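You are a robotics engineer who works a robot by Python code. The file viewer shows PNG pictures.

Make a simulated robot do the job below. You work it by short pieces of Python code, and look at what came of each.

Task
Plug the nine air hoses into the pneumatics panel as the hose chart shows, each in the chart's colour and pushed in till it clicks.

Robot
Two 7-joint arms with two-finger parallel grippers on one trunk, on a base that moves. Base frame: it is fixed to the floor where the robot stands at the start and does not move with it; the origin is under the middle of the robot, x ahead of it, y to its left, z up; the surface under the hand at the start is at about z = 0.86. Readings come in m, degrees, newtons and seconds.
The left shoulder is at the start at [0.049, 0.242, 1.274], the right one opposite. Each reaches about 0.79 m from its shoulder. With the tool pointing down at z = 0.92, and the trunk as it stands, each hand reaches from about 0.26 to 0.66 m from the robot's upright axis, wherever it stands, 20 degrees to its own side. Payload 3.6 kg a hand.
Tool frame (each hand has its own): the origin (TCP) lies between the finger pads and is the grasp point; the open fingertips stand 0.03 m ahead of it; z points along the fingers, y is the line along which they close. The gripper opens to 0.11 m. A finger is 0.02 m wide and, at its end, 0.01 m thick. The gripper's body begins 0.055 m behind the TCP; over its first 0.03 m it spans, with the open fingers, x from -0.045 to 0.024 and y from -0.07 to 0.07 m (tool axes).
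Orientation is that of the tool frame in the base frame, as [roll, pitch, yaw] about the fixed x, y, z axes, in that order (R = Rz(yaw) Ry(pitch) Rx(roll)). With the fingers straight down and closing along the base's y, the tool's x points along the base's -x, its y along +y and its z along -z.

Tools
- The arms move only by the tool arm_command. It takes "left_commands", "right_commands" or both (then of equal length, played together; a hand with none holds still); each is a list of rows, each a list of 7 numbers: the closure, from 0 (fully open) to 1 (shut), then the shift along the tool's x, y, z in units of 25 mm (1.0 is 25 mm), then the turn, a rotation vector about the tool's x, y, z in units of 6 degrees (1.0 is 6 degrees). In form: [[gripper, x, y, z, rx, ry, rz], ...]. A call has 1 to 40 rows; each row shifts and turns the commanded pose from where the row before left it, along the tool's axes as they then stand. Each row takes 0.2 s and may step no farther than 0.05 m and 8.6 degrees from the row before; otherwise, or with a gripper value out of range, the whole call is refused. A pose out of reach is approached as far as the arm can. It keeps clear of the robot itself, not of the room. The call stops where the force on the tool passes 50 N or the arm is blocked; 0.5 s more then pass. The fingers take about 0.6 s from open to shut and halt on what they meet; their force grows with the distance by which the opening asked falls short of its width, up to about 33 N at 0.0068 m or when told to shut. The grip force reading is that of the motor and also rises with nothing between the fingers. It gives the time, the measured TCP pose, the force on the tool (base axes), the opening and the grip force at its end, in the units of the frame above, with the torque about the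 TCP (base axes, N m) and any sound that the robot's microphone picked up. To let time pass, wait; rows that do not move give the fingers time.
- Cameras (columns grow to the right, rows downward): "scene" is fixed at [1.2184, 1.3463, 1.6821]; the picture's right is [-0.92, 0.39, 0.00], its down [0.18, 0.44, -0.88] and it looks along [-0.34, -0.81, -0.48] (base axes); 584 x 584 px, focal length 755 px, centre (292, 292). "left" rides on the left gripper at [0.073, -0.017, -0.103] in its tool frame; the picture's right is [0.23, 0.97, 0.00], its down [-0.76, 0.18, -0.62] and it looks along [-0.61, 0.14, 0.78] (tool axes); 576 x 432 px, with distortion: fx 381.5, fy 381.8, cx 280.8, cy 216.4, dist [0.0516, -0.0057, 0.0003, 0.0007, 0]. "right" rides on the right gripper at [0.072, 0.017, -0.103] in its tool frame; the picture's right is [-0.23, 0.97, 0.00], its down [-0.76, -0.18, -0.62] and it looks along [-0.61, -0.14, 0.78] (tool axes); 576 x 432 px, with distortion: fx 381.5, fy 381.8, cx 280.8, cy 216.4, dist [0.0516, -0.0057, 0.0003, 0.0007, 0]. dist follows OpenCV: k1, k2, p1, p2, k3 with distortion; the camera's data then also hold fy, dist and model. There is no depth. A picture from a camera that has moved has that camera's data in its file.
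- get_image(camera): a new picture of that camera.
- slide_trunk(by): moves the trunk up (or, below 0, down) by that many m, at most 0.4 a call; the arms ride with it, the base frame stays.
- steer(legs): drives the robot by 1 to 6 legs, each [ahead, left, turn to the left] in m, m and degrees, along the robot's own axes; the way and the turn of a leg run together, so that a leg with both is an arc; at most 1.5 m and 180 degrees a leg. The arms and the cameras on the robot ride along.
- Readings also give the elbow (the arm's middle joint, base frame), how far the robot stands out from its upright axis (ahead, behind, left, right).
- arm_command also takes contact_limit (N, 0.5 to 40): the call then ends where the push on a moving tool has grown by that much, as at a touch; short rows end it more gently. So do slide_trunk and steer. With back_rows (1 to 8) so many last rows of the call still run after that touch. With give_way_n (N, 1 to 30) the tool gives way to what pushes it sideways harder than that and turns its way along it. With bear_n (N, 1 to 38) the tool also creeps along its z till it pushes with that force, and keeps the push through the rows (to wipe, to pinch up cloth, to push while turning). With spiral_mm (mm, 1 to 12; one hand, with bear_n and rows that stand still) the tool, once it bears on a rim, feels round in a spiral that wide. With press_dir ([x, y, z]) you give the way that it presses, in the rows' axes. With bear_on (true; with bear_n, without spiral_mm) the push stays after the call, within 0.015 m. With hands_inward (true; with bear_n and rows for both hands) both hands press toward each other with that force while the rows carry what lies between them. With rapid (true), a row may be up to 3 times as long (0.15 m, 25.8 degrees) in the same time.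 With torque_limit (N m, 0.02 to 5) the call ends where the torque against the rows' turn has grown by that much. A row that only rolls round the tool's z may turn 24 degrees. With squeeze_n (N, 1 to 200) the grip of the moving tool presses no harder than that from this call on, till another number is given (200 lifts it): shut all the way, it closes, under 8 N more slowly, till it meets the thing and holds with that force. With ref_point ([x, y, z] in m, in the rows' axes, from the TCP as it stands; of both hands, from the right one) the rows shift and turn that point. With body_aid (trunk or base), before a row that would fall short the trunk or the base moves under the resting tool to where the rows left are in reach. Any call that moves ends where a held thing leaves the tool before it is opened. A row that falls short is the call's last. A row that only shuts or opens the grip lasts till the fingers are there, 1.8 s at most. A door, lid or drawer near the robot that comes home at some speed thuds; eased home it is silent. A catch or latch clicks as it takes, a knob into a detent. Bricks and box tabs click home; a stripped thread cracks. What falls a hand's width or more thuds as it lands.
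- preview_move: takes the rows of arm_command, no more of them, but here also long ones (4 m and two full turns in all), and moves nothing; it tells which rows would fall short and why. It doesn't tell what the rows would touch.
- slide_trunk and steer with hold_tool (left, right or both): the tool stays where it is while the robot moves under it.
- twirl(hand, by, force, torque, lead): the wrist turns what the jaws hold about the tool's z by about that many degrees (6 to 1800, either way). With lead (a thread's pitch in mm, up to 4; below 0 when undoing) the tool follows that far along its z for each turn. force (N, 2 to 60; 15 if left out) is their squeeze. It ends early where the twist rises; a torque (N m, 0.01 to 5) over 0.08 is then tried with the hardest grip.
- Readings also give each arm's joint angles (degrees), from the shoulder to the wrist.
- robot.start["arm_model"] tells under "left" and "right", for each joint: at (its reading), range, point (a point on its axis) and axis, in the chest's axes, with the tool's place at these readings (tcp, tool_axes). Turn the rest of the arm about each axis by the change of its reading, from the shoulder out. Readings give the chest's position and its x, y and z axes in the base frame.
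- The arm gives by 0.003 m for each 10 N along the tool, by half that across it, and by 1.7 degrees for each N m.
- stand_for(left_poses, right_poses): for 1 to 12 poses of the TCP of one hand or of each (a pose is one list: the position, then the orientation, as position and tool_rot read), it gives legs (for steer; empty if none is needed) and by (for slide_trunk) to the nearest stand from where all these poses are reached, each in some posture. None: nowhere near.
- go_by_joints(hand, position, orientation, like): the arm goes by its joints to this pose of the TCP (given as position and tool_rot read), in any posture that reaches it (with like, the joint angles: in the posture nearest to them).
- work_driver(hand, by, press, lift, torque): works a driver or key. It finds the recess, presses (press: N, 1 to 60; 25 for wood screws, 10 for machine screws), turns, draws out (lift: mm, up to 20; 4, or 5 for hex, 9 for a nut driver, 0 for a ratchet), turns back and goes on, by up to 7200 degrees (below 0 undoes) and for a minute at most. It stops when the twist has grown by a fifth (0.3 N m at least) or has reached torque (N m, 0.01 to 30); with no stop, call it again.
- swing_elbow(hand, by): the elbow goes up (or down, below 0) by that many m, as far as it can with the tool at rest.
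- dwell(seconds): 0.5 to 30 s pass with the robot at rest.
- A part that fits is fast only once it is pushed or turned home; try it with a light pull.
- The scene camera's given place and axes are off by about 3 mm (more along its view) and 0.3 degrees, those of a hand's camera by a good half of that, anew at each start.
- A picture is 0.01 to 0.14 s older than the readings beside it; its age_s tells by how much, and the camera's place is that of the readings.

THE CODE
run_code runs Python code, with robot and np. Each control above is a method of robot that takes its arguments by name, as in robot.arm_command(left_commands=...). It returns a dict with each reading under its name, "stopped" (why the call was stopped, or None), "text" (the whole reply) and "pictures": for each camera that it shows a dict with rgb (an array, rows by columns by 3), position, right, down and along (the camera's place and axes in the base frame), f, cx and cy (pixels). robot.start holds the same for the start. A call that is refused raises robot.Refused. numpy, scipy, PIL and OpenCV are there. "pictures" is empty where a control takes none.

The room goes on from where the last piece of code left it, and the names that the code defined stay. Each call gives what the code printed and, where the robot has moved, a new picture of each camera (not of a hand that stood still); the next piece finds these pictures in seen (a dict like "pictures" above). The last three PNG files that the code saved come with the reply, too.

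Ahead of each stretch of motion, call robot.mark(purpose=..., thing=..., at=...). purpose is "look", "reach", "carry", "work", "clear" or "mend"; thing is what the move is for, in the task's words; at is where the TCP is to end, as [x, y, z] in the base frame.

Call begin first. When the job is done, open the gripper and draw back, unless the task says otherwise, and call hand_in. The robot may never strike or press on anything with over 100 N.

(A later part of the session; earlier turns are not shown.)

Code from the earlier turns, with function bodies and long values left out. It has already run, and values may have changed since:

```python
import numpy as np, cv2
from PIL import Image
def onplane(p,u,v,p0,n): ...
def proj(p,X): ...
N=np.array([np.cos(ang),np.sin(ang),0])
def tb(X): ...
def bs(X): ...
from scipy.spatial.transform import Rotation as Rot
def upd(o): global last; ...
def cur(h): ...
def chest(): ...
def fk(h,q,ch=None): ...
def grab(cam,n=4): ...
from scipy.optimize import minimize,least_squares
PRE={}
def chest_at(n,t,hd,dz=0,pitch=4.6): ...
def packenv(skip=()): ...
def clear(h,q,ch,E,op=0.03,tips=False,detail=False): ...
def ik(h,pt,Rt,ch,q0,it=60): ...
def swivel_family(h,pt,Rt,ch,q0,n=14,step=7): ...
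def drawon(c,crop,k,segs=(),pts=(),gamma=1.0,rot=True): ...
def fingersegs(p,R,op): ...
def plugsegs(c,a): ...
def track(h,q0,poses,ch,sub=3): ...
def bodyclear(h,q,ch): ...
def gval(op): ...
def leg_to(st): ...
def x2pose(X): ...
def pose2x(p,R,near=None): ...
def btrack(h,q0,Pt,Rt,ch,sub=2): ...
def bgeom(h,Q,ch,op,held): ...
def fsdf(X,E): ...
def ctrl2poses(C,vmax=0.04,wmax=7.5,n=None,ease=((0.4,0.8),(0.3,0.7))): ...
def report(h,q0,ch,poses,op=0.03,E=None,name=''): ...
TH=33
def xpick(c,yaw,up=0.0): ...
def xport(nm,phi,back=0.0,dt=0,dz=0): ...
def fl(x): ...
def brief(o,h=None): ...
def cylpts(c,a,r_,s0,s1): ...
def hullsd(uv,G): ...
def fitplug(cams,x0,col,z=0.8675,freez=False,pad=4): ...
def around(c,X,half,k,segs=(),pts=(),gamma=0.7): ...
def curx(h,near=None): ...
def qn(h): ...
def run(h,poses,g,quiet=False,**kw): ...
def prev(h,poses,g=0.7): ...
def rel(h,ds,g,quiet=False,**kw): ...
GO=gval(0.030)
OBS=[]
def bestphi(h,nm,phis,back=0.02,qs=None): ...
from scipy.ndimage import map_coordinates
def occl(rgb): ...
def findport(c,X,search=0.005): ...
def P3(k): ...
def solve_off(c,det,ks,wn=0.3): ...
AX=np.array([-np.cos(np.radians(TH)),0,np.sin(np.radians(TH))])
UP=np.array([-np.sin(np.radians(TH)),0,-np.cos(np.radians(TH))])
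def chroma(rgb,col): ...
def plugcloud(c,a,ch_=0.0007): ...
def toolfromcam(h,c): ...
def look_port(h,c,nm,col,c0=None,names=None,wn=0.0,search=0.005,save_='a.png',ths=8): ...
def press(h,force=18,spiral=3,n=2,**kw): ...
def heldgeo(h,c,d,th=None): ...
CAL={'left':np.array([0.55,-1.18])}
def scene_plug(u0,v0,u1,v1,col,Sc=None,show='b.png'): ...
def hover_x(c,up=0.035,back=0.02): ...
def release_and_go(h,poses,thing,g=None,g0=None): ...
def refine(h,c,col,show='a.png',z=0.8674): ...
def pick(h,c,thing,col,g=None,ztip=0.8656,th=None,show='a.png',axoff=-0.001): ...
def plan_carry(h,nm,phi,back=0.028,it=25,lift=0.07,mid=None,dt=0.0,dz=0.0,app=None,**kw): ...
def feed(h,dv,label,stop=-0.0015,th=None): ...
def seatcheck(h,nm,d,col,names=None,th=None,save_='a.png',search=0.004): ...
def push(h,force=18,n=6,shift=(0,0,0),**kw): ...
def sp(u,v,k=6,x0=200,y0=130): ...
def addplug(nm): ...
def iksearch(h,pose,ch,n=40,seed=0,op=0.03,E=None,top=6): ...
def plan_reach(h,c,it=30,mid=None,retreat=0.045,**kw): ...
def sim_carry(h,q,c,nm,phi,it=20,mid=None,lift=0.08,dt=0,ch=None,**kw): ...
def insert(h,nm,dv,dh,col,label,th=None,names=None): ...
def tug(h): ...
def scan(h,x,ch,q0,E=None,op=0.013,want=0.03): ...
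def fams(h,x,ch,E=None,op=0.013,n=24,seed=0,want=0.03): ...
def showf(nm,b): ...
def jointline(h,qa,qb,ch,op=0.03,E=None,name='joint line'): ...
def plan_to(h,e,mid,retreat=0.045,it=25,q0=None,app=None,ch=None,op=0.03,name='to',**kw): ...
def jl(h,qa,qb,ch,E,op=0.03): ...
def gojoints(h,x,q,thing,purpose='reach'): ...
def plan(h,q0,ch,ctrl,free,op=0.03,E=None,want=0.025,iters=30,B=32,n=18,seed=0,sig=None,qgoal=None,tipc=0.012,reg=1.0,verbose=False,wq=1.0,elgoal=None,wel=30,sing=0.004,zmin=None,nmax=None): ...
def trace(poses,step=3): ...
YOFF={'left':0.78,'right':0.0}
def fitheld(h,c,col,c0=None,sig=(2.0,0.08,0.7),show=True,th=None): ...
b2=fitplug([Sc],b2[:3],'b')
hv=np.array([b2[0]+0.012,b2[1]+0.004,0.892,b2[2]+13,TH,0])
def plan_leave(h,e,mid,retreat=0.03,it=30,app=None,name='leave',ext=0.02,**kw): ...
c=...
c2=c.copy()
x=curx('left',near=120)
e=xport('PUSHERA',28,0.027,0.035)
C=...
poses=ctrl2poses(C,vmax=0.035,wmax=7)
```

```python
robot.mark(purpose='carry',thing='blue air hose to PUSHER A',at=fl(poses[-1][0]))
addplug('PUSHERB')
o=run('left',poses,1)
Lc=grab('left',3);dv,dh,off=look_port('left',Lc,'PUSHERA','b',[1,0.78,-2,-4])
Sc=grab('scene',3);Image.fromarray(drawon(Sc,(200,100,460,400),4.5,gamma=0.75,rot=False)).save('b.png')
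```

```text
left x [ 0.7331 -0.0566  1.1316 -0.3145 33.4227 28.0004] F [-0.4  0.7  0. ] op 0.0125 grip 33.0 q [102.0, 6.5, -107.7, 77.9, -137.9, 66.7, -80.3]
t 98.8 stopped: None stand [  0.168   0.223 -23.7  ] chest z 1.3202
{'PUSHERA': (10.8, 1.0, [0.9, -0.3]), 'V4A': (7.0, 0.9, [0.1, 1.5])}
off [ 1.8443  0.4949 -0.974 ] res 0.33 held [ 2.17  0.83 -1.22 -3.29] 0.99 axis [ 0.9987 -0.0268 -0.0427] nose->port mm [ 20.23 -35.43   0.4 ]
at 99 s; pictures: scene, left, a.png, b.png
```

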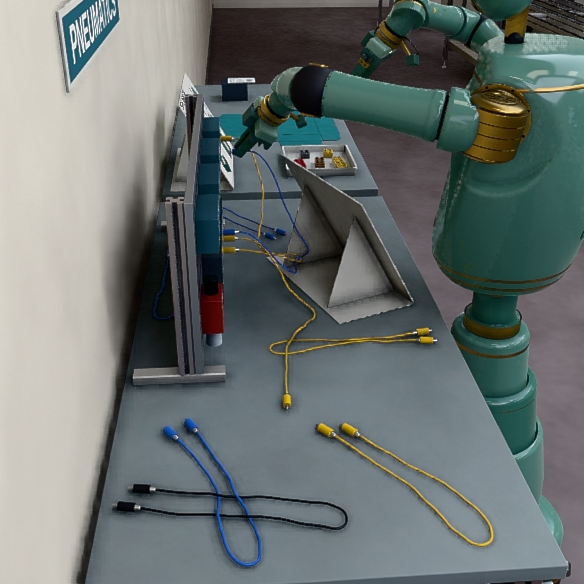

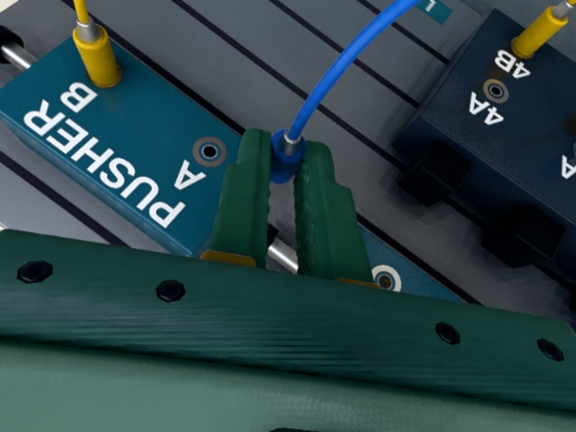

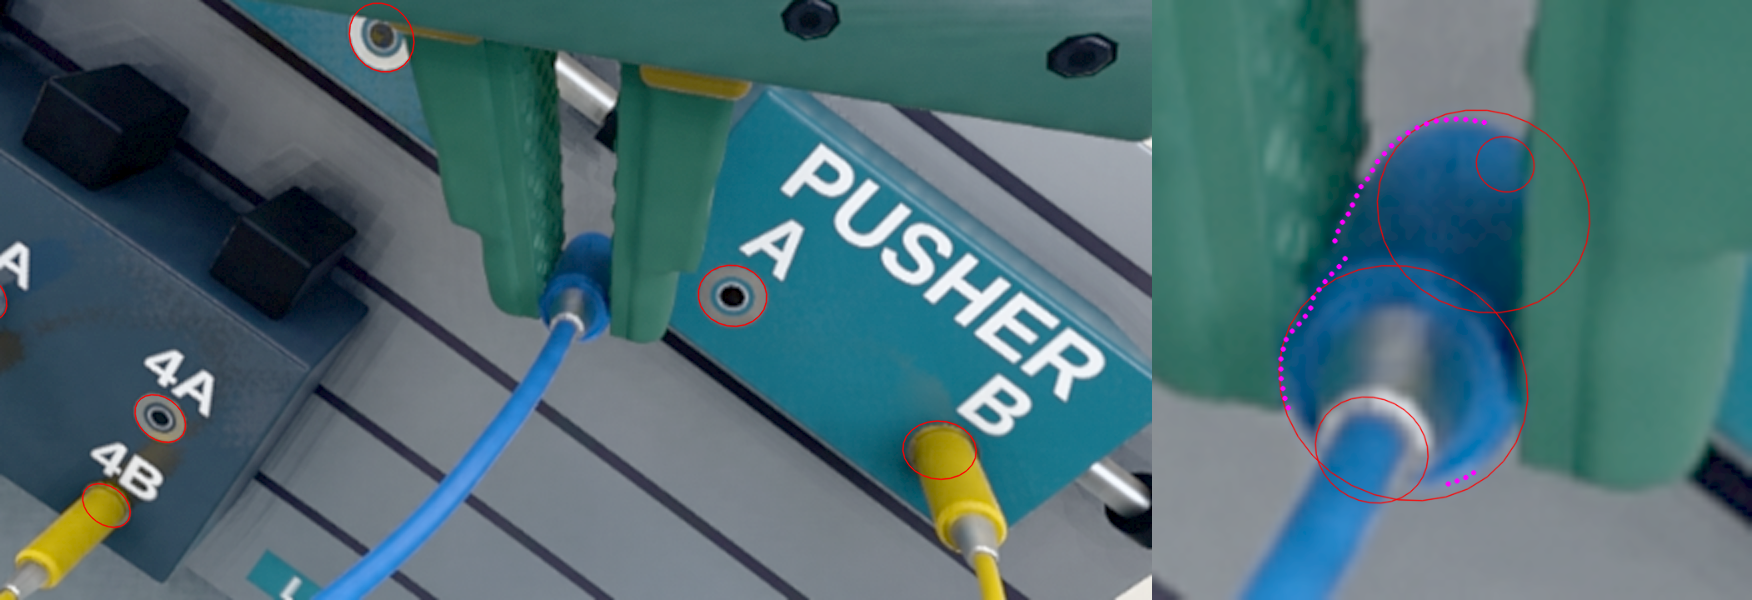

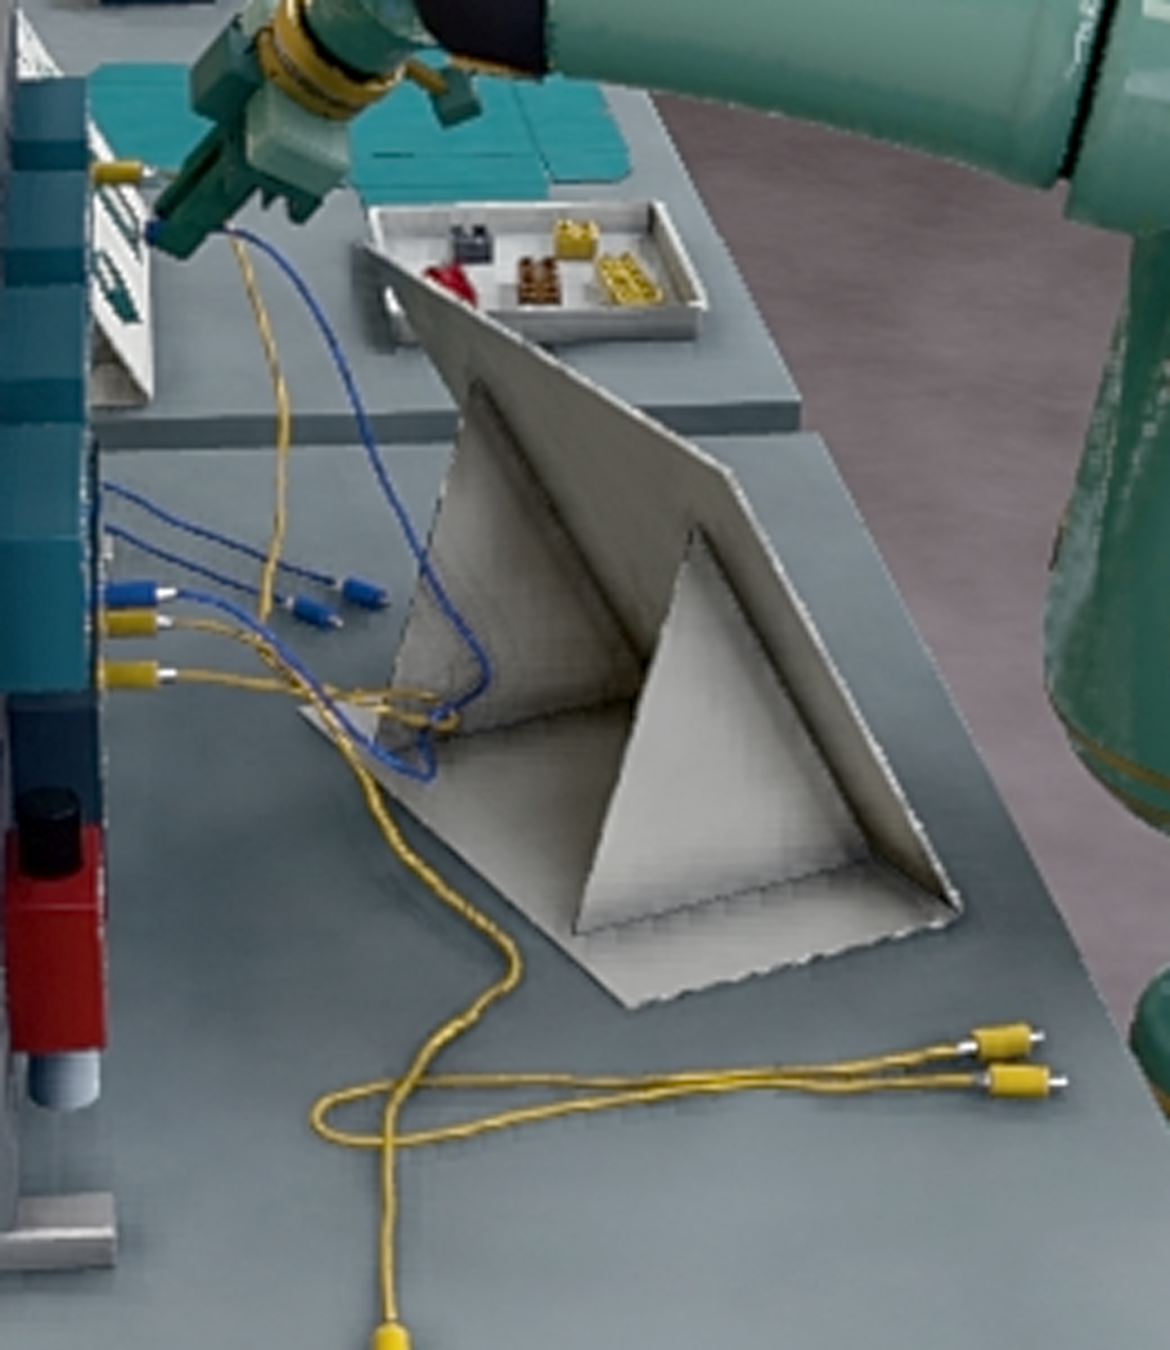

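```python
ims=[]
for c0,sig in(([1,0,-2.5,-3],(3,0.3,1.0)),([3,0,-2.5,-3],(3,0.3,0.3))):
    dd,cc,a,rms,im=fitheld('left',Lc,'b',c0,sig);print(dd.round(2),rms,((P3('PUSHERA')+off-tb(cc+a*0.022))*1e3).round(2));ims.append(im)
Sc=grab('scene',8)
p,R=cur('left')
sg=plugsegs(cc,a)+fingersegs(p,R,0.0125)+plugsegs(bs(P3('PUSHERB')-[0.0155,0,0]),N)
ims.append(around(Sc,cc,24,15,sg))
Image.fromarray(np.hstack(ims)).save('a.png')
```

```text
[ 4.16  1.26 -2.35 -2.26] 0.8424965285854255 [ 18.22 -35.45   1.24]
[ 4.32  1.28 -2.49 -1.71] 0.8426618812013112 [ 18.05 -35.51   1.18]
at 99 s; pictures: none, as the robot has not moved
```

View /workdir/runs/start0/a.png

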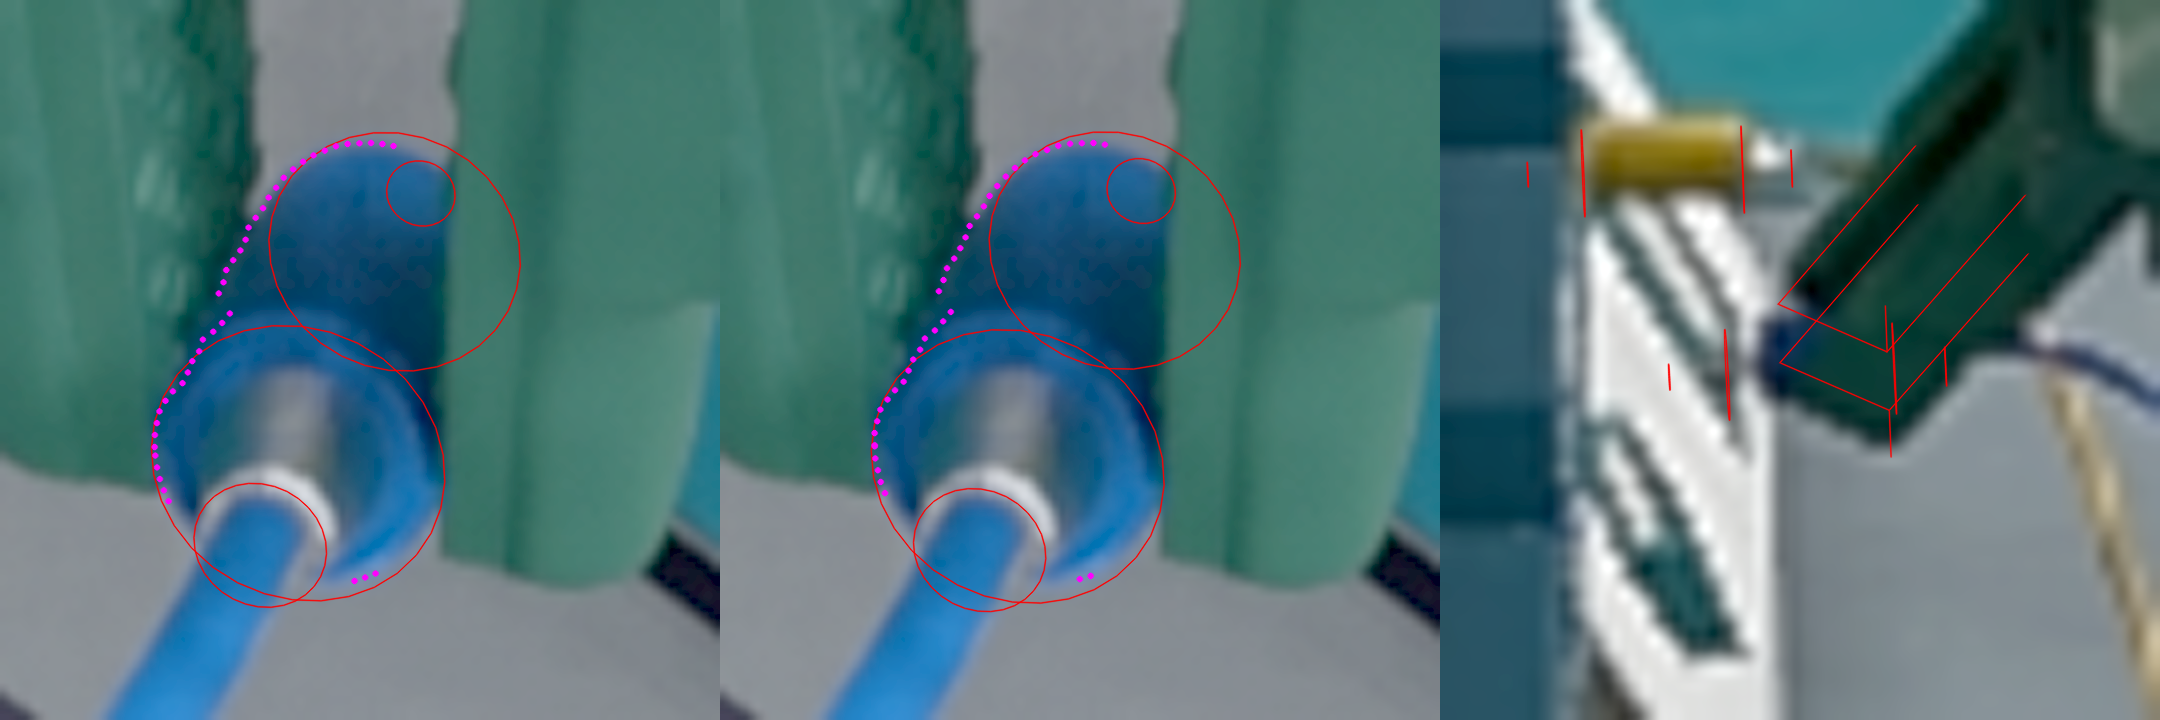

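```python
def fitheld(h,c,col,c0=None,sig=(1.5,0.08,0.7,3.0),show=True,th=None):
    th=TH if th is None else th
    ax=np.array([-np.cos(np.radians(th)),0,np.sin(np.radians(th))]);up=np.array([-np.sin(np.radians(th)),0,-np.cos(np.radians(th))])
    d0=np.array([0.8,0,-0.1,-1.0] if c0 is None else c0,float);d0[1]=YOFF[h]
    p,R=toolfromcam(h,c);img=cv2.GaussianBlur(chroma(c['rgb'],col),(0,0),0.6);base=np.array([0,0,0.03])+up*0.0017
    def geo(d):
        a=ax*np.cos(np.radians(d[3]))+up*np.sin(np.radians(d[3]));return p+R@(base+1e-3*(ax*d[0]+np.array([0,d[1],0])+up*d[2])),R@a
    d=d0.copy();sy=-1 if h=='left' else 1
    for rng_ in(5,3.5,2.5,2):
        cc,a=geo(d);uv=proj(c,plugcloud(cc,a));V=uv[cv2.convexHull(uv.astype(np.float32),returnPoints=False)[:,0]];V=np.vstack([V,V[:1]])
        cs=np.r_[0,np.cumsum(np.linalg.norm(np.diff(V,axis=0),axis=1))];ss=np.arange(0,cs[-1],1.2);Pp=np.stack([np.interp(ss,cs,V[:,k]) for k in(0,1)],1)
        tg=np.roll(Pp,-1,0)-np.roll(Pp,1,0);nn=np.stack([tg[:,1],-tg[:,0]],1);nn/=np.linalg.norm(nn,axis=1)[:,None];nn*=np.sign(((Pp-Pp.mean(0))*nn).sum(1))[:,None]
        fo=np.array([[x,sy*y+d[1]*1e-3,z] for x in(-0.0105,0.0105) for y in(0.0056,0.02) for z in(-0.04,0.029)])
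        bad=hullsd(proj(c,p+fo@R.T),Pp)<1.2
        bad|=hullsd(proj(c,cylpts(cc,a,0.0036,-0.028,-0.016)),Pp)<1.0
        rs_=np.arange(-rng_-1,rng_+1.01,0.25);Q=Pp[:,None]+nn[:,None]*rs_[None,:,None]
        pr=map_coordinates(img,[Q[...,1],Q[...,0]],order=1);g=-(pr[:,4:]-pr[:,:-4]);rm=(rs_[4:]+rs_[:-4])/2;i=g.argmax(1);gm=g.max(1)
        w=np.maximum(g-0.6*gm[:,None],0)*(np.abs(rm[None]-rm[i][:,None])<1.5);off=(w*rm).sum(1)/(w.sum(1)+1e-9)
        ok=~bad&(gm>(3 if col!='k' else 1.2));Ept=(Pp+nn*off[:,None])[ok];wt=(0.35+np.abs(nn[ok,1])**2)
        f=lambda dd:np.r_[wt*hullsd(proj(c,plugcloud(*geo(dd))),Ept)/0.5/np.sqrt(max(1,len(Ept)/15)),(dd-d0)/np.array(sig)]
        d=least_squares(f,d,loss='soft_l1').x
    cc,a=geo(d);rms=np.sqrt(np.mean(hullsd(proj(c,plugcloud(cc,a)),Ept)**2));im=None
    if show: im=around(c,cc,45,8,plugsegs(cc,a),[onplane(c,u,v,cc,c['along']) for u,v in Ept],gamma=0.5)
    return d,cc,a,rms,im
ims=[]
for c0,sig in(([0.3,0,-1,-6],(1,0.08,1.5,6)),):
    dd,cc,a,rms,im=fitheld('left',Lc,'b',c0,sig);print(dd.round(2),rms,((P3('PUSHERA')+off-tb(cc+a*0.022))*1e3).round(2));ims.append(im)
dh=dd
for i,col in((0,'y'),(-4,'y'),(-3,'b')):
    d_,cc_,a_,rms,im=fitheld('left',OBS[i][0],col);print(i,d_.round(2),rms)
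    if i!=-4: ims.append(im)
Image.fromarray(np.hstack(ims)).save('b.png')
```

```text
[ 1.09  0.8  -0.58 -5.32] 0.9806375746602538 [ 21.37 -35.33   0.53]
0 [ 0.26  0.81  0.   -1.32] 0.835146093706821
-4 [ 0.7   0.77 -0.58 -1.12] 0.8774930450872835
-3 [ 0.99  0.82  0.24 -2.61] 0.8247904908909696
at 99 s; pictures: none, as the robot has not moved
```

```python
def feed(h,dv,label,stop=-0.001,th=None,dh=None):
    p,R=cur(h);mv=dv-tb(R@(np.array([0,CAL[h][0],0])+UP*CAL[h][1]))*1e-3;lat=np.array([0,mv[1],mv[2]]);Ln=mv[0]-stop
    pit=0.0 if dh is None else dh[3]+1.3
    if abs(pit)<1.2: pit=0.0
    a=AX*np.cos(np.radians(pit))+UP*np.sin(np.radians(pit));ax_=np.cross(a,AX);rv=ax_/(np.linalg.norm(ax_)+1e-12)*np.radians(abs(pit))
    nose=np.array([0,0,0.03])+UP*0.0017+a*0.023;n0=p+R@nose
    k=max(2,int(np.ceil(np.linalg.norm(lat)/0.012)));w=np.linspace(2,1,k);w=np.cumsum(w/w.sum());pre=max(0,Ln-0.0065);poses=[]
    for i in range(k):
        Ri=R@Rot.from_rotvec(rv*w[i]).as_matrix();poses.append((n0+bs(lat*w[i]+[pre*(i+1)/k,0,0])-Ri@nose,Ri))
    p1=poses[-1][0];poses+=[(p1+N*(Ln-pre)*f,Ri) for f in(0.4,0.75,1)]
    robot.mark(purpose='work',thing=label,at=fl(poses[-1][0]+N*0.006))
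    return run(h,poses,1)
def insert(h,nm,dv,dh,col,label,names=None):
    o=feed(h,dv,label,dh=dh)
    if o['stopped']: return False
    ok='snap' in o['text']
    F=tb(o[h+'_contact_force'])
    o=push(h,15,6,(0,np.clip(F[1],-3,3)*0.0002,np.clip(F[2],-3,3)*0.0002))
    ok=(ok or 'snap' in o['text']) and 'pop' not in o['text']
    if ok:
        o=tug(h);ok='pop' not in o['text'];addplug(nm)
    seatcheck(h,nm,dh,col,names=names)
    return ok
dv=P3('PUSHERA')+off-tb(cc+a*0.022);print(dv)
ok=insert('left','PUSHERA',dv,dh,'b','blue air hose into PUSHER A');print(ok)
```

```text
[ 0.0214 -0.0353  0.0005]
left x [ 0.7534 -0.0936  1.1326 -0.5522 37.7208 27.992 ] F [-5.4  0.8  2. ] op 0.0125 grip 32.6 q [99.6, -2.1, -108.3, 63.4, -138.1, 64.9, -82.9]
t 100.2 stopped: None stand [  0.168   0.223 -23.7  ] chest z 1.3201
left x [ 0.7591 -0.0933  1.1329 -0.5145 37.23   27.9687] F [-8.5  0.3 -0.4] op 0.0125 grip 33.1 q [99.3, -2.1, -107.9, 61.7, -136.7, 64.0, -84.7]
t 101.6 stopped: None stand [  0.168   0.223 -23.7  ] chest z 1.3201
  >> heard: snap
left x [ 0.7592 -0.0934  1.1327 -0.7612 38.0319 28.1601] F [ 0.4 -1.6  2.1] op 0.0125 grip 33.5 q [99.5, -2.1, -108.3, 62.6, -138.0, 64.3, -83.3]
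t 102.5 stopped: None stand [  0.168   0.223 -23.7  ] chest z 1.3202
{} off [0. 0. 0.] nose->port mm [-7.46  0.28 -0.5 ] axis [ 1.    -0.012 -0.004]
True
at 102 s; pictures: scene, left, a.png
```

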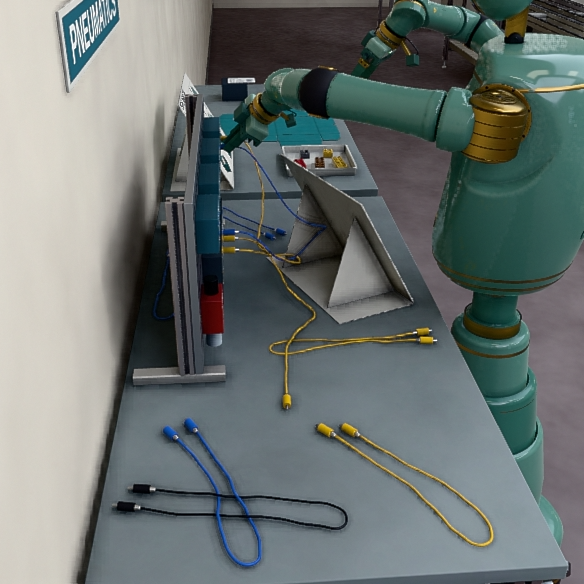

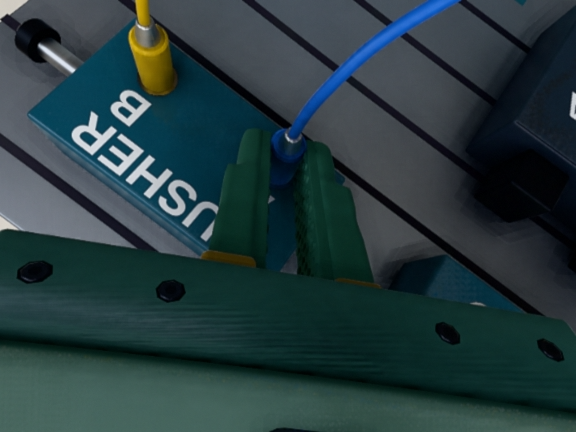

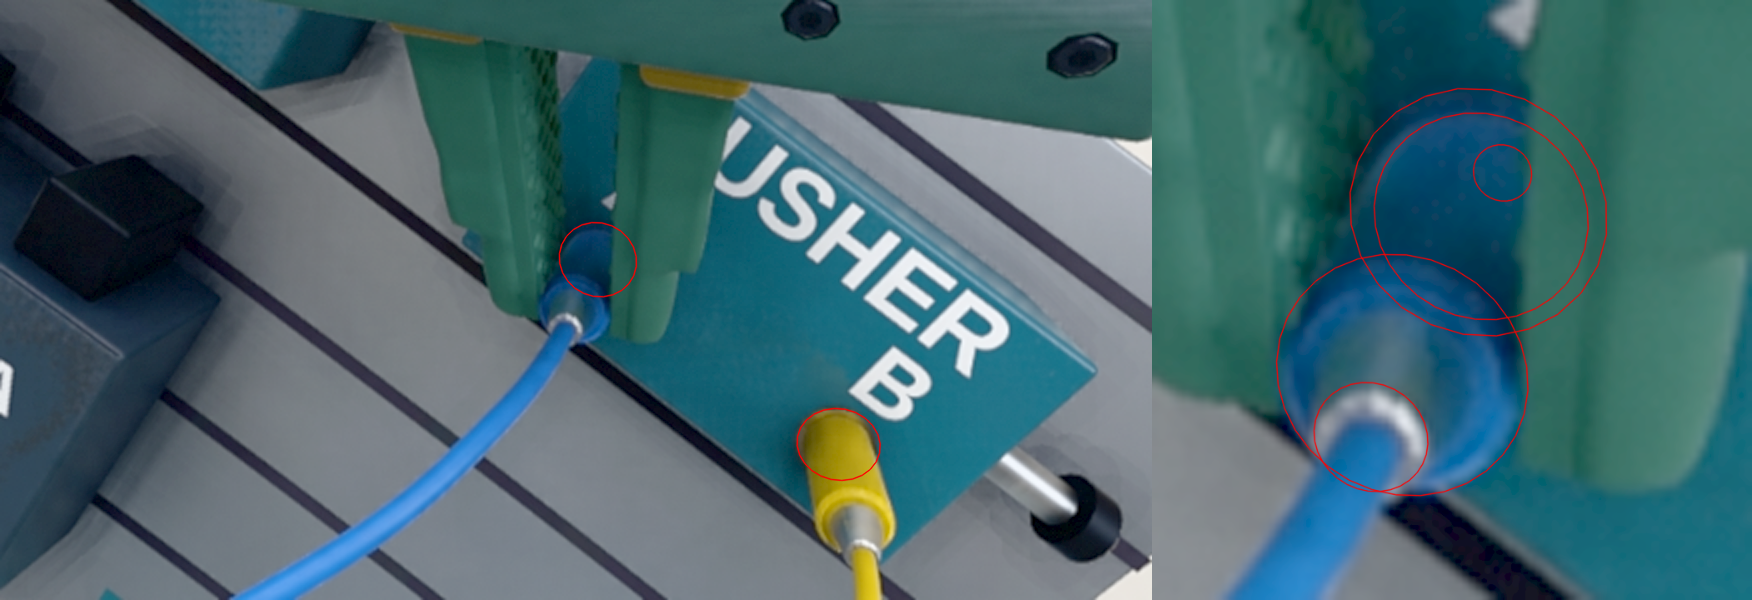

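```python
ST2=(0.18,0.335,-24);ch2=chest_at(*ST2,dz=0.044,pitch=3.2)
Sc=grab('scene',4);B2a=np.array([0.829,0.620,-61.5,0.8674])
E=packenv()
for q0 in([30,70,-60,60,150,-40,-80],[10,80,-60,60,40,40,20]):
    fam=swivel_family('left',*x2pose(hover_x(B2a)),ch2,q0,n=8,step=9)
    for q in fam[::3]: print(q.round(0),clear('left',q,ch2,E,detail=True),tb(fk('left',q,ch2)[2][3]).round(2))
    print()
qp,e=ik('left',*x2pose(xpick(B2a,B2a[2])),ch2,[20,55,-30,60,130,-55,-75]);print(qp.round(0),e)
top=np.array([0.74,0.72,1.54,-10,80,5])
C=plan('left',qp,ch2,[xpick(B2a,B2a[2],0.08),[0.79,0.68,1.15,-40,45,0],[0.76,0.71,1.38,-20,70,5],top],[1,2],op=0.013,iters=20,sig=[0.01,0.01,0.02,15,15,15]);ps=ctrl2poses(C);qt=report('left',qp,ch2,ps,op=0.013,name='up');trace(ps)
e=xport('V4A',48,0.027,0.02,0.012)
C=plan('left',qt,ch2,[[0.73,0.66,1.35,-5,65,10],[0.71,0.45,1.08,0,40,30],[0.72,0.2,1.03,0,33,45],e+[-0.005,0.04,0.02,0,0,0],e],[0,1,2],op=0.013,iters=25,n=24);ps=ctrl2poses(C);report('left',qt,ch2,ps+[x2pose(xport('V4A',48))],op=0.013,name='V4A');trace(ps)
```

```text
[ 15.  61. -15.  64. 114. -69. -46.] (0.0616, 'table', 'finger') [0.48 0.76 1.17]
[ 22.  68. -35.  64. 125. -59. -51.] (0.0616, 'table', 'finger') [0.5  0.77 1.2 ]
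[ 33.  72. -55.  64. 134. -53. -57.] (0.0616, 'table', 'finger') [0.51 0.77 1.22]
[ 47.  74. -75.  64. 143. -48. -62.] (0.0616, 'table', 'finger') [0.52 0.77 1.24]
[ 61.  74. -95.  64. 152. -45. -68.] (0.0616, 'table', 'finger') [0.53 0.76 1.25]

[ 22.  68. -34.  64. -88.  60.  97.] (0.0616, 'table', 'finger') [0.5  0.77 1.2 ]
[ 33.  71. -54.  64. -74.  53.  96.] (0.0616, 'table', 'finger') [0.51 0.77 1.22]
[ 46.  73. -74.  64. -63.  48.  93.] (0.0616, 'table', 'finger') [0.52 0.77 1.24]
[ 60.  74. -93.  64. -52.  45.  90.] (0.0616, 'table', 'finger') [0.53 0.76 1.25]
[  73.   73. -113.   64.  -41.   42.   85.] (0.0616, 'table', 'finger') [0.54 0.76 1.27]
[  85.   71. -131.   64.  -27.   40.   78.] (0.0616, 'table', 'finger') [0.55 0.75 1.28]

[ 27.  61. -39.  56. 123. -58. -55.] 7.27648841858386e-06
up: n=19 err=0.0000 clear=(0.0418, 'table', 'finger')@0 body=0.294 lim=19(j2) step=11 q6min=49 q=[ 66. 126. -28. 108. 116. -49.  33.] el=[0.3  0.83 1.42]
[[  0.829   0.62    0.883 -61.326  32.842   0.004]
 [  0.819   0.635   0.989 -53.854  27.624  -0.079]
 [  0.802   0.659   1.102 -40.226  23.647  -1.069]
 [  0.784   0.681   1.216 -25.414  29.797  -3.634]
 [  0.768   0.698   1.335 -13.766  46.648  -5.15 ]
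 [  0.751   0.712   1.457  -9.006  67.079  -1.264]
 [  0.74    0.72    1.54  -10.     80.      5.   ]
 [  0.74    0.72    1.54  -10.     80.      5.   ]]
V4A: n=27 err=0.0000 clear=(0.0128, 'plV3A', 'finger')@26 body=0.169 lim=8(j4) step=13 q6min=22 q=[ 72.   6. -98.  63.  30. -42. 147.] el=[0.59 0.42 1.2 ]
[[  0.74    0.717   1.525 -10.289  79.183   6.351]
 [  0.737   0.685   1.418 -12.399  73.337  15.368]
 [  0.735   0.634   1.312 -14.662  66.77   24.017]
 [  0.734   0.562   1.217 -16.515  59.744  31.488]
 [  0.731   0.472   1.141 -17.175  51.855  37.984]
 [  0.726   0.367   1.088 -15.43   42.693  43.912]
 [  0.721   0.254   1.059 -10.958  34.367  48.244]
 [  0.723   0.142   1.035  -4.624  31.279  49.293]
 [  0.734   0.046   1.002  -0.088  32.936  48.041]
 [  0.735   0.036   0.997  -0.     33.     48.   ]]
at 102 s; pictures: none, as the robot has not moved
```

```python
def findswitch(h,pre,via,sample,targets,ch_after,n=300,seed=1,E=None,top=5,want=0.04):
    E=E or packenv();rs=np.random.RandomState(seed);out=[];rng=PRE[h]['rng']
    q0=track(h,qn(h),pre,chest())[0][-1] if pre else qn(h);x0=pose2x(*fk(h,q0,chest())[:2],near=0)
    for k in range(n):
        xm=sample(rs);poses=ctrl2poses(np.array([x0,*via(x0,xm),xm]),ease=((0.7,),(0.3,0.7)))
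        Q=btrack(h,q0,np.array([p for p,R in poses])[None],np.array([R for p,R in poses])[None],chest())[0];q=Q[-1]
        if np.minimum(Q-rng[:,0],rng[:,1]-Q).min()<7 or np.abs(np.diff(Q,axis=0)).max()>16: continue
        G,rr,p,R=bgeom(h,Q,chest(),0.03,None);c0=(fsdf(G,E).reshape(len(Q),-1)-rr).min()
        for qb in targets:
            cl,dev,sk=jl(h,q,qb,ch_after,E)
            out.append((len(poses)+np.abs(qb-q).max()/12+max(0,want-cl[:22].min())*600+max(0,0.025-c0)*600+max(0,dev-0.15)*300+max(0,sk-0.02)*300,xm,q,qb,cl[:22].min(),dev,poses,c0))
    out.sort(key=lambda x:x[0])
    for o_ in out[:top]: print(round(o_[0],1),o_[1].round(2),o_[2].round(0),o_[3].round(0),'clear',round(o_[7],3),round(o_[4],3),'dev',round(o_[5],3),len(o_[6]))
    return out
p,R=cur('left');pre=[(p-R[:,2]*0.03*f,R) for f in(0.35,1.0)]
hvB=hover_x(B2a,up=0.04)
tgs=[q for q in swivel_family('left',*x2pose(hvB),ch2,[22,68,-35,64,125,-59,-51],n=4,step=9) if q[4]<140][::2]
out=findswitch('left',pre,lambda x0,xm:[x0+[-0.015,0.02,0.02,0,0,0],(x0+xm)/2+[-0.01,0,0.03,0,0,0]],
   lambda rs:np.array([rs.uniform(0.6,0.73),rs.uniform(0.2,0.6),rs.uniform(1.0,1.25),rs.uniform(-60,20),rs.uniform(20,70),rs.uniform(-10,60)]),tgs,ch2,n=400)
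```

```text
64.0 [  0.67   0.33   1.23 -30.68  41.68  25.86] [ 132.   93. -115.  135. -108.   63. -149.] [ 38.  73. -62.  65. 137. -51. -58.] clear 0.048 0.015 dev 0.202 13
68.1 [  0.63   0.29   1.2  -19.81  24.16  44.39] [ 116.   90. -108.  133.  -89.   53. -141.] [ 30.  71. -49.  65. 131. -55. -54.] clear 0.05 0.011 dev 0.217 12
71.2 [  0.63   0.29   1.2  -19.81  24.16  44.39] [ 116.   90. -108.  133.  -89.   53. -141.] [ 38.  73. -62.  65. 137. -51. -58.] clear 0.05 -0.0 dev 0.204 12
71.3 [  0.72   0.29   1.02 -41.82  35.72   2.23] [ 114.   63. -140.  121. -145.   38. -126.] [ 38.  73. -62.  65. 137. -51. -58.] clear 0.037 -0.02 dev 0.133 12
72.1 [  0.67   0.33   1.23 -30.68  41.68  25.86] [ 132.   93. -115.  135. -108.   63. -149.] [ 30.  71. -49.  65. 131. -55. -54.] clear 0.048 0.007 dev 0.215 13
at 102 s; pictures: none, as the robot has not moved
```

```python
Sc=grab('scene',4);y4b=scene_plug(286,409,287,394,'y',Sc,None);print(y4b)
def allsol(h,x,ch,n=60,seed=0,E=None,op=0.03,minlim=8,minc=0.012):
    rs=np.random.RandomState(seed);rng=PRE[h]['rng'];E=E or packenv(skip=('table',));out=[];pose=x2pose(x)
    for k in range(n):
        q,e=ik(h,*pose,ch,np.r_[rs.uniform(-10,110),rs.uniform(0,90),rs.uniform(-130,40),rs.uniform(50,120),rs.uniform(-150,150,3)],it=40)
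        if e<1e-3:
            mg=np.minimum(q-rng[:,0],rng[:,1]-q).min();c=clear(h,q,ch,E,op).min()
            if mg>minlim and c>minc and bodyclear(h,q,ch)>0.02: out.append((q,mg,c,tb(fk(h,q,ch)[2][3])))
    return out
def showsol(nm,out,k=3):
    print(nm)
    for sgn in(-1,1):
        o_=sorted([x for x in out if x[0][5]*sgn>0],key=lambda x:-min(x[1],30)/30-min(x[2],0.03)/0.03)
        for q,mg,c,el in o_[:k]: print('   ',q.round(0).astype(int).tolist(),'lim',round(mg),'c',round(c,3),'el',el.round(2))
for st,ch in(('now',chest()),('ST2',ch2),('back',chest_at(0.12,0.3,-10,0.044,3.2))):
    showsol(st,allsol('left',xpick(y4b,y4b[2]),ch,n=80))
```

```text
[ 0.6629  0.561  84.6843  0.8674]
now
    [5, 13, 15, 98, 25, -129, 134] lim 35 c 0.064 el [0.37 0.49 1.02]
    [8, 4, 24, 98, 10, -121, 119] lim 27 c 0.064 el [0.37 0.44 1.01]
    [8, 3, 25, 98, 9, -121, 118] lim 26 c 0.064 el [0.37 0.43 1.01]
    [5, 11, 17, 98, 111, 128, -140] lim 32 c 0.064 el [0.37 0.48 1.02]
    [3, 22, 7, 98, 119, 134, -133] lim 30 c 0.064 el [0.38 0.53 1.03]
    [2, 25, 5, 98, 122, 135, -130] lim 29 c 0.064 el [0.38 0.54 1.04]
ST2
    [8, 4, 5, 99, 24, -141, 149] lim 23 c 0.064 el [0.38 0.54 1.01]
    [9, -1, 10, 99, 14, -135, 140] lim 22 c 0.064 el [0.37 0.51 1.01]
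    [42, 52, -72, 99, 88, -128, -158] lim 14 c 0.064 el [0.54 0.69 1.16]
    [8, 6, 3, 99, 96, 143, -140] lim 21 c 0.064 el [0.38 0.55 1.01]
    [82, 48, -127, 99, -144, 95, -36] lim 20 c 0.038 el [0.61 0.64 1.26]
    [20, 42, -39, 99, 142, 148, -101] lim 16 c 0.064 el [0.49 0.68 1.09]
back
    [30, 6, -10, 70, 22, -127, 143] lim 29 c 0.064 el [0.37 0.53 1.05]
    [29, 0, -1, 70, 9, -122, 134] lim 23 c 0.064 el [0.37 0.5  1.05]
    [32, 13, -23, 70, 38, -131, 154] lim 18 c 0.064 el [0.39 0.56 1.06]
    [31, 11, -20, 70, 120, 130, -123] lim 34 c 0.064 el [0.38 0.55 1.06]
    [33, 15, -26, 70, 126, 131, -120] lim 33 c 0.064 el [0.39 0.57 1.07]
    [32, 14, -25, 70, 125, 131, -120] lim 33 c 0.064 el [0.39 0.56 1.07]
at 102 s; pictures: none, as the robot has not moved
```

```python
qp,e=ik('left',*x2pose(xpick(B2a,B2a[2])),ch2,[60,70,-95,58,-50,44,88]);print(qp.round(0),e)
eV=xport('V4A',48,0.027,0.02,0.012);qV=np.array([62,12,-85,68,25,-44,135.])
best=[]
for top in([0.74,0.72,1.54,-40,110,10],[0.74,0.72,1.54,-50,90,30],[0.74,0.70,1.54,-20,125,20],[0.74,0.70,1.54,-60,70,40]):
    top=np.array(top,float)
    C=plan('left',qp,ch2,[xpick(B2a,B2a[2],0.08),[0.79,0.68,1.15,-55,(33*2+top[4])/3,top[5]/3],[0.76,0.71,1.38,(top[3]*2-60)/3,(33+2*top[4])/3,top[5]*0.7],top],[1,2],op=0.013,iters=12,sig=[0.01,0.01,0.02,15,15,15]);ps=ctrl2poses(C);qt=report('left',qp,ch2,ps,op=0.013,name='up')
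    C=plan('left',qt,ch2,[[0.73,0.68,1.35,top[3]*0.7,top[4]*0.8,25],[0.71,0.5,1.08,-10,45,40],[0.72,0.22,1.03,0,33,48],eV+[-0.005,0.04,0.02,0,0,0],eV],[0,1,2],op=0.013,iters=22,n=24,qgoal=qV,sing=0,sig=[0.02,0.03,0.03,20,20,20]);ps=ctrl2poses(C);report('left',qt,ch2,ps,op=0.013,name='  V4A');print(plan.cost)
```

```text
[ 57.  67. -94.  56. -47.  44.  85.] 1.5475449801738428e-05
up: n=19 err=0.0000 clear=(0.0414, 'table', 'finger')@0 body=0.308 lim=27(j2) step=7 q6min=31 q=[ 95. 119. -63. 102. -15.  31. 117.] el=[0.32 0.85 1.33]
  V4A: n=26 err=0.0000 clear=(0.0144, 'plV3A', 'finger')@25 body=0.170 lim=8(j4) step=8 q6min=1 q=[ 72.  12. -96.  77.  29. -51. 152.] el=[0.6  0.45 1.2 ]
32.3382390581758
up: n=19 err=0.0000 clear=(0.0416, 'table', 'finger')@0 body=0.310 lim=24(j7) step=8 q6min=44 q=[ 89. 105. -42.  79. -57.  77. 148.] el=[0.39 0.84 1.34]
  V4A: n=26 err=0.0000 clear=(0.0144, 'plV3A', 'finger')@25 body=0.166 lim=11(j4) step=12 q6min=0 q=[ 72.  12. -96.  77.  29. -51. 152.] el=[0.6  0.45 1.2 ]
32.791880986351195
up: n=19 err=0.0000 clear=(0.0414, 'table', 'finger')@0 body=0.298 lim=16(j4) step=12 q6min=5 q=[137. 117. -94. 128.  19. -31.  99.] el=[0.36 0.84 1.24]
  V4A: n=25 err=0.0000 clear=(0.0144, 'plV3A', 'finger')@24 body=0.174 lim=9(j4) step=8 q6min=19 q=[ 71.  12. -95.  77.  29. -51. 151.] el=[0.6  0.45 1.2 ]
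30.826875689802762
up: n=19 err=0.0000 clear=(0.0418, 'table', 'finger')@0 body=0.310 lim=18(j6) step=10 q6min=44 q=[ 136.   74.  -65.   40. -114.  146.  118.] el=[0.51 0.77 1.4 ]
  V4A: n=27 err=0.0000 clear=(0.0144, 'plV3A', 'finger')@26 body=0.170 lim=19(j6) step=11 q6min=3 q=[ 71.  12. -96.  77.  29. -51. 151.] el=[0.6  0.45 1.2 ]
34.00835550498192
at 102 s; pictures: none, as the robot has not moved
```

```python
tgs=[q for q in swivel_family('left',*x2pose(hvB),ch2,[60,74,-93,64,-52,45,90],n=3,step=9)][::2]
out=findswitch('left',pre,lambda x0,xm:[x0+[-0.015,0.02,0.02,0,0,0],(x0+xm)/2+[-0.01,0,0.02,0,0,0]],
   lambda rs:np.array([rs.uniform(0.62,0.73),rs.uniform(0.05,0.55),rs.uniform(1.0,1.22),rs.uniform(-20,60),rs.uniform(15,45),rs.uniform(-10,40)]),tgs,ch2,n=300)
```

```text
30.7 [ 0.72  0.51  1.12 57.11 23.43 20.11] [ 136.   94. -133.  128. -154.  102.  -90.] [  74.   74. -113.   65.  -42.   42.   86.] clear 0.039 0.047 dev 0.047 16
31.0 [ 0.72  0.51  1.12 57.11 23.43 20.11] [ 136.   94. -133.  128. -154.  102.  -90.] [  65.   74. -100.   65.  -50.   44.   89.] clear 0.039 0.049 dev 0.035 16
31.2 [ 0.72  0.51  1.12 57.11 23.43 20.11] [ 136.   94. -133.  128. -154.  102.  -90.] [ 56.  75. -87.  65. -57.  46.  92.] clear 0.039 0.051 dev 0.027 16
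31.4 [ 0.72  0.51  1.12 57.11 23.43 20.11] [ 136.   94. -133.  128. -154.  102.  -90.] [ 46.  74. -74.  65. -64.  49.  94.] clear 0.039 0.054 dev 0.025 16
33.7 [ 0.67  0.45  1.06 11.31 22.21 24.32] [ 116.  106. -126.  133. -134.   63. -123.] [  65.   74. -100.   65.  -50.   44.   89.] clear 0.048 0.043 dev 0.019 16
at 102 s; pictures: none, as the robot has not moved
```

```python
xm=np.array([0.675,0.40,1.10,15,25,22])
q0=track('left',qn('left'),pre,chest())[0][-1];x0=pose2x(*fk('left',q0,chest())[:2])
poses=pre+ctrl2poses(np.array([x0,x0+[-0.015,0.02,0.02,0,0,0],(x0+xm)/2+[-0.01,0,0.03,0,0,0],xm]),ease=((0.7,),(0.3,0.7)))
q=report('left',qn('left'),chest(),poses);qb=np.array([62,74,-96,65,-52,45,90.]);qb,e=ik('left',*x2pose(hvB),ch2,qb)
cl,dev,sk=jl('left',q,qb,ch2,packenv());print(cl.round(3),dev,sk)
if prev('left',poses) and cl[:22].min()>0.03 and dev<0.12:
    robot.mark(purpose='clear',thing='blue air hose in PUSHER A',at=fl(poses[-1][0]))
    upd(robot.arm_command(left_commands=[[gval(0.026),0,0,0,0,0,0]]))
    o=run('left',poses,[gval(0.026)]*2+[GO]*(len(poses)-2))
    robot.mark(purpose='reach',thing='second blue air hose',at=fl(x2pose(hvB)[0]))
    o=upd(robot.steer(legs=[leg_to(ST2)]));brief(o,'left')
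    qb,e=ik('left',*x2pose(hvB),chest(),qb);cl,dev,sk=jl('left',qn('left'),qb,chest(),packenv());print(qb.round(0),e,cl.round(3),dev,sk)
    if cl[:22].min()>0.025 and dev<0.15 and e<1e-3:
        o=gojoints('left',hvB,qb,'second blue air hose')
        c=refine('left',B2a,'b')
```

```text
: n=16 err=0.0000 clear=(0.023, 'plPUSHERA', 'finger')@0 body=0.166 lim=5(j4) step=10 q6min=66 q=[ 124.   93. -129.  139. -144.   76. -104.] el=[0.44 0.71 1.31]
[0.07  0.074 0.076 0.076 0.071 0.07  0.077 0.056 0.048 0.053 0.056 0.061 0.079 0.08  0.078 0.076 0.078 0.072 0.066 0.059 0.052 0.044 0.037 0.03
 0.022] 0.02003543522396698 0.0
left x [ 0.675   0.3989  1.0991 14.806  25.1513 22.0435] F [ 0.4 -0.5  0. ] op 0.0307 grip 0.1 q [121.7, 92.5, -126.5, 139.2, -144.2, 75.9, -103.9]
t 106.6 stopped: None stand [  0.168   0.223 -23.7  ] chest z 1.3203
left x [ 0.6874  0.5083  1.1001 14.6518 25.1342 21.953 ] F [ 0.2 -0.7  0.2] op 0.0307 grip 0.0 q [121.7, 92.4, -126.5, 139.2, -144.3, 76.0, -103.8]
t 108.7 stopped: None stand [  0.182   0.334 -23.8  ] chest z 1.3195
[ 63.  73. -96.  64. -52.  46.  90.] 1.8541832794705115e-06 [0.077 0.08  0.083 0.082 0.077 0.076 0.081 0.061 0.052 0.057 0.06  0.064 0.082 0.083 0.081 0.078 0.079 0.072 0.065 0.058 0.051 0.044 0.037 0.03
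 0.022] 0.019072270448904135 0.0
left x [  0.8204   0.6372   0.9078 -61.463   32.9004   0.2519] F [-0.4 -0.3  0.2] op 0.0307 grip 0.0 q [62.5, 72.8, -95.5, 63.6, -53.2, 46.1, 90.3]
t 112.4 stopped: None stand [  0.182   0.334 -23.8  ] chest z 1.3194
plug [  0.8314   0.6176 -61.1233   0.8674] was [  0.829    0.62   -61.5      0.8674]
at 112 s; pictures: scene, right, left, a.png
```

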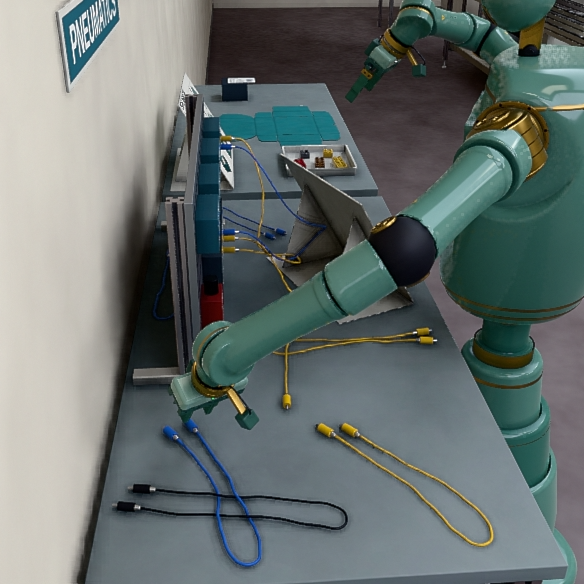

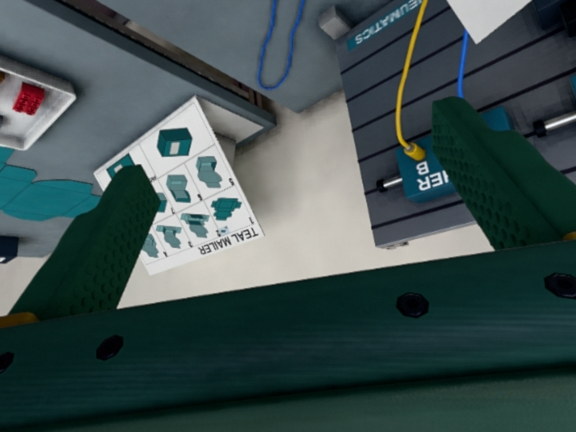

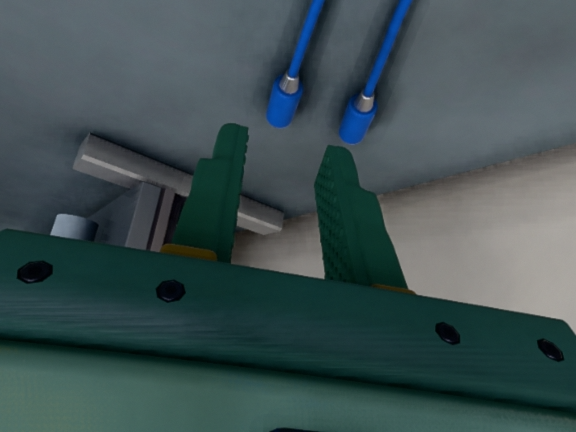

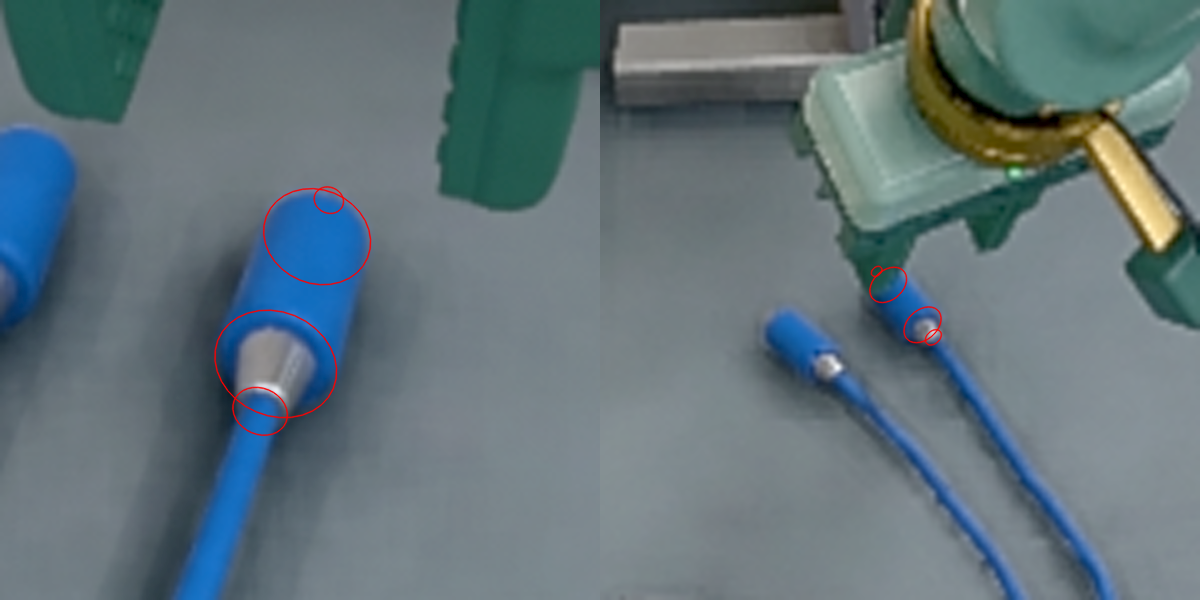

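```python
d=pick('left',c,'second blue air hose','b',ztip=0.8659)
top=np.array([0.75,0.75,1.55,-40,110,10.]);x=curx('left')
C=plan('left',qn('left'),chest(),[x+[0,0.01,0.08,0,0,0],[0.79,0.71,1.15,-55,58,3],[0.765,0.745,1.38,-47,85,7],top],[1,2],op=0.013,iters=15,sig=[0.008,0.008,0.02,12,12,12]);poses=ctrl2poses(C,vmax=0.032)
qt=report('left',qn('left'),chest(),poses,op=0.013,name='up');trace(poses)
if prev('left',poses,1):
    robot.mark(purpose='carry',thing='blue air hose, lifted clear of the black one',at=fl(poses[-1][0]))
    o=run('left',poses,1)
    Sc=grab('scene',2);Image.fromarray(drawon(Sc,(90,300,400,584),4,gamma=0.8,rot=False)).save('b.png')
```

```text
left x [  0.8289   0.619    0.8669 -61.2454  33.1     -0.0838] F [-0.8  0.7 -0.1] op 0.0129 grip 32.5 q [57.2, 65.2, -93.4, 55.2, -48.4, 43.7, 86.3]
t 114.3 stopped: None stand [  0.182   0.334 -23.8  ] chest z 1.3193
held [ 2.21  0.76 -0.72 -1.61] 0.7219983399463472
up: n=23 err=0.0000 clear=(0.0383, 'table', 'finger')@0 body=0.308 lim=31(j2) step=6 q6min=38 q=[ 92. 115. -60.  93. -16.  38. 114.] el=[0.33 0.85 1.34]
[[  0.829   0.621   0.879 -61.197  33.271  -0.139]
 [  0.822   0.641   0.966 -60.039  37.838   0.49 ]
 [  0.809   0.669   1.058 -57.67   46.954   1.683]
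 [  0.794   0.697   1.152 -54.731  57.906   3.145]
 [  0.781   0.72    1.248 -51.498  69.481   4.745]
 [  0.77    0.735   1.347 -47.957  81.901   6.442]
 [  0.759   0.745   1.448 -44.103  95.436   8.205]
 [  0.751   0.75    1.54  -40.419 108.504   9.82 ]
 [  0.75    0.75    1.55  -40.    110.     10.   ]]
left x [  0.7503   0.7489   1.5482 -40.1349 110.0145   9.8087] F [-0.2  0.  -0.4] op 0.0129 grip 32.7 q [91.3, 116.1, -60.7, 93.8, -13.3, 37.4, 111.5]
t 119.4 stopped: None stand [  0.182   0.334 -23.8  ] chest z 1.3231
at 121 s; pictures: scene, left, a.png, b.png
```

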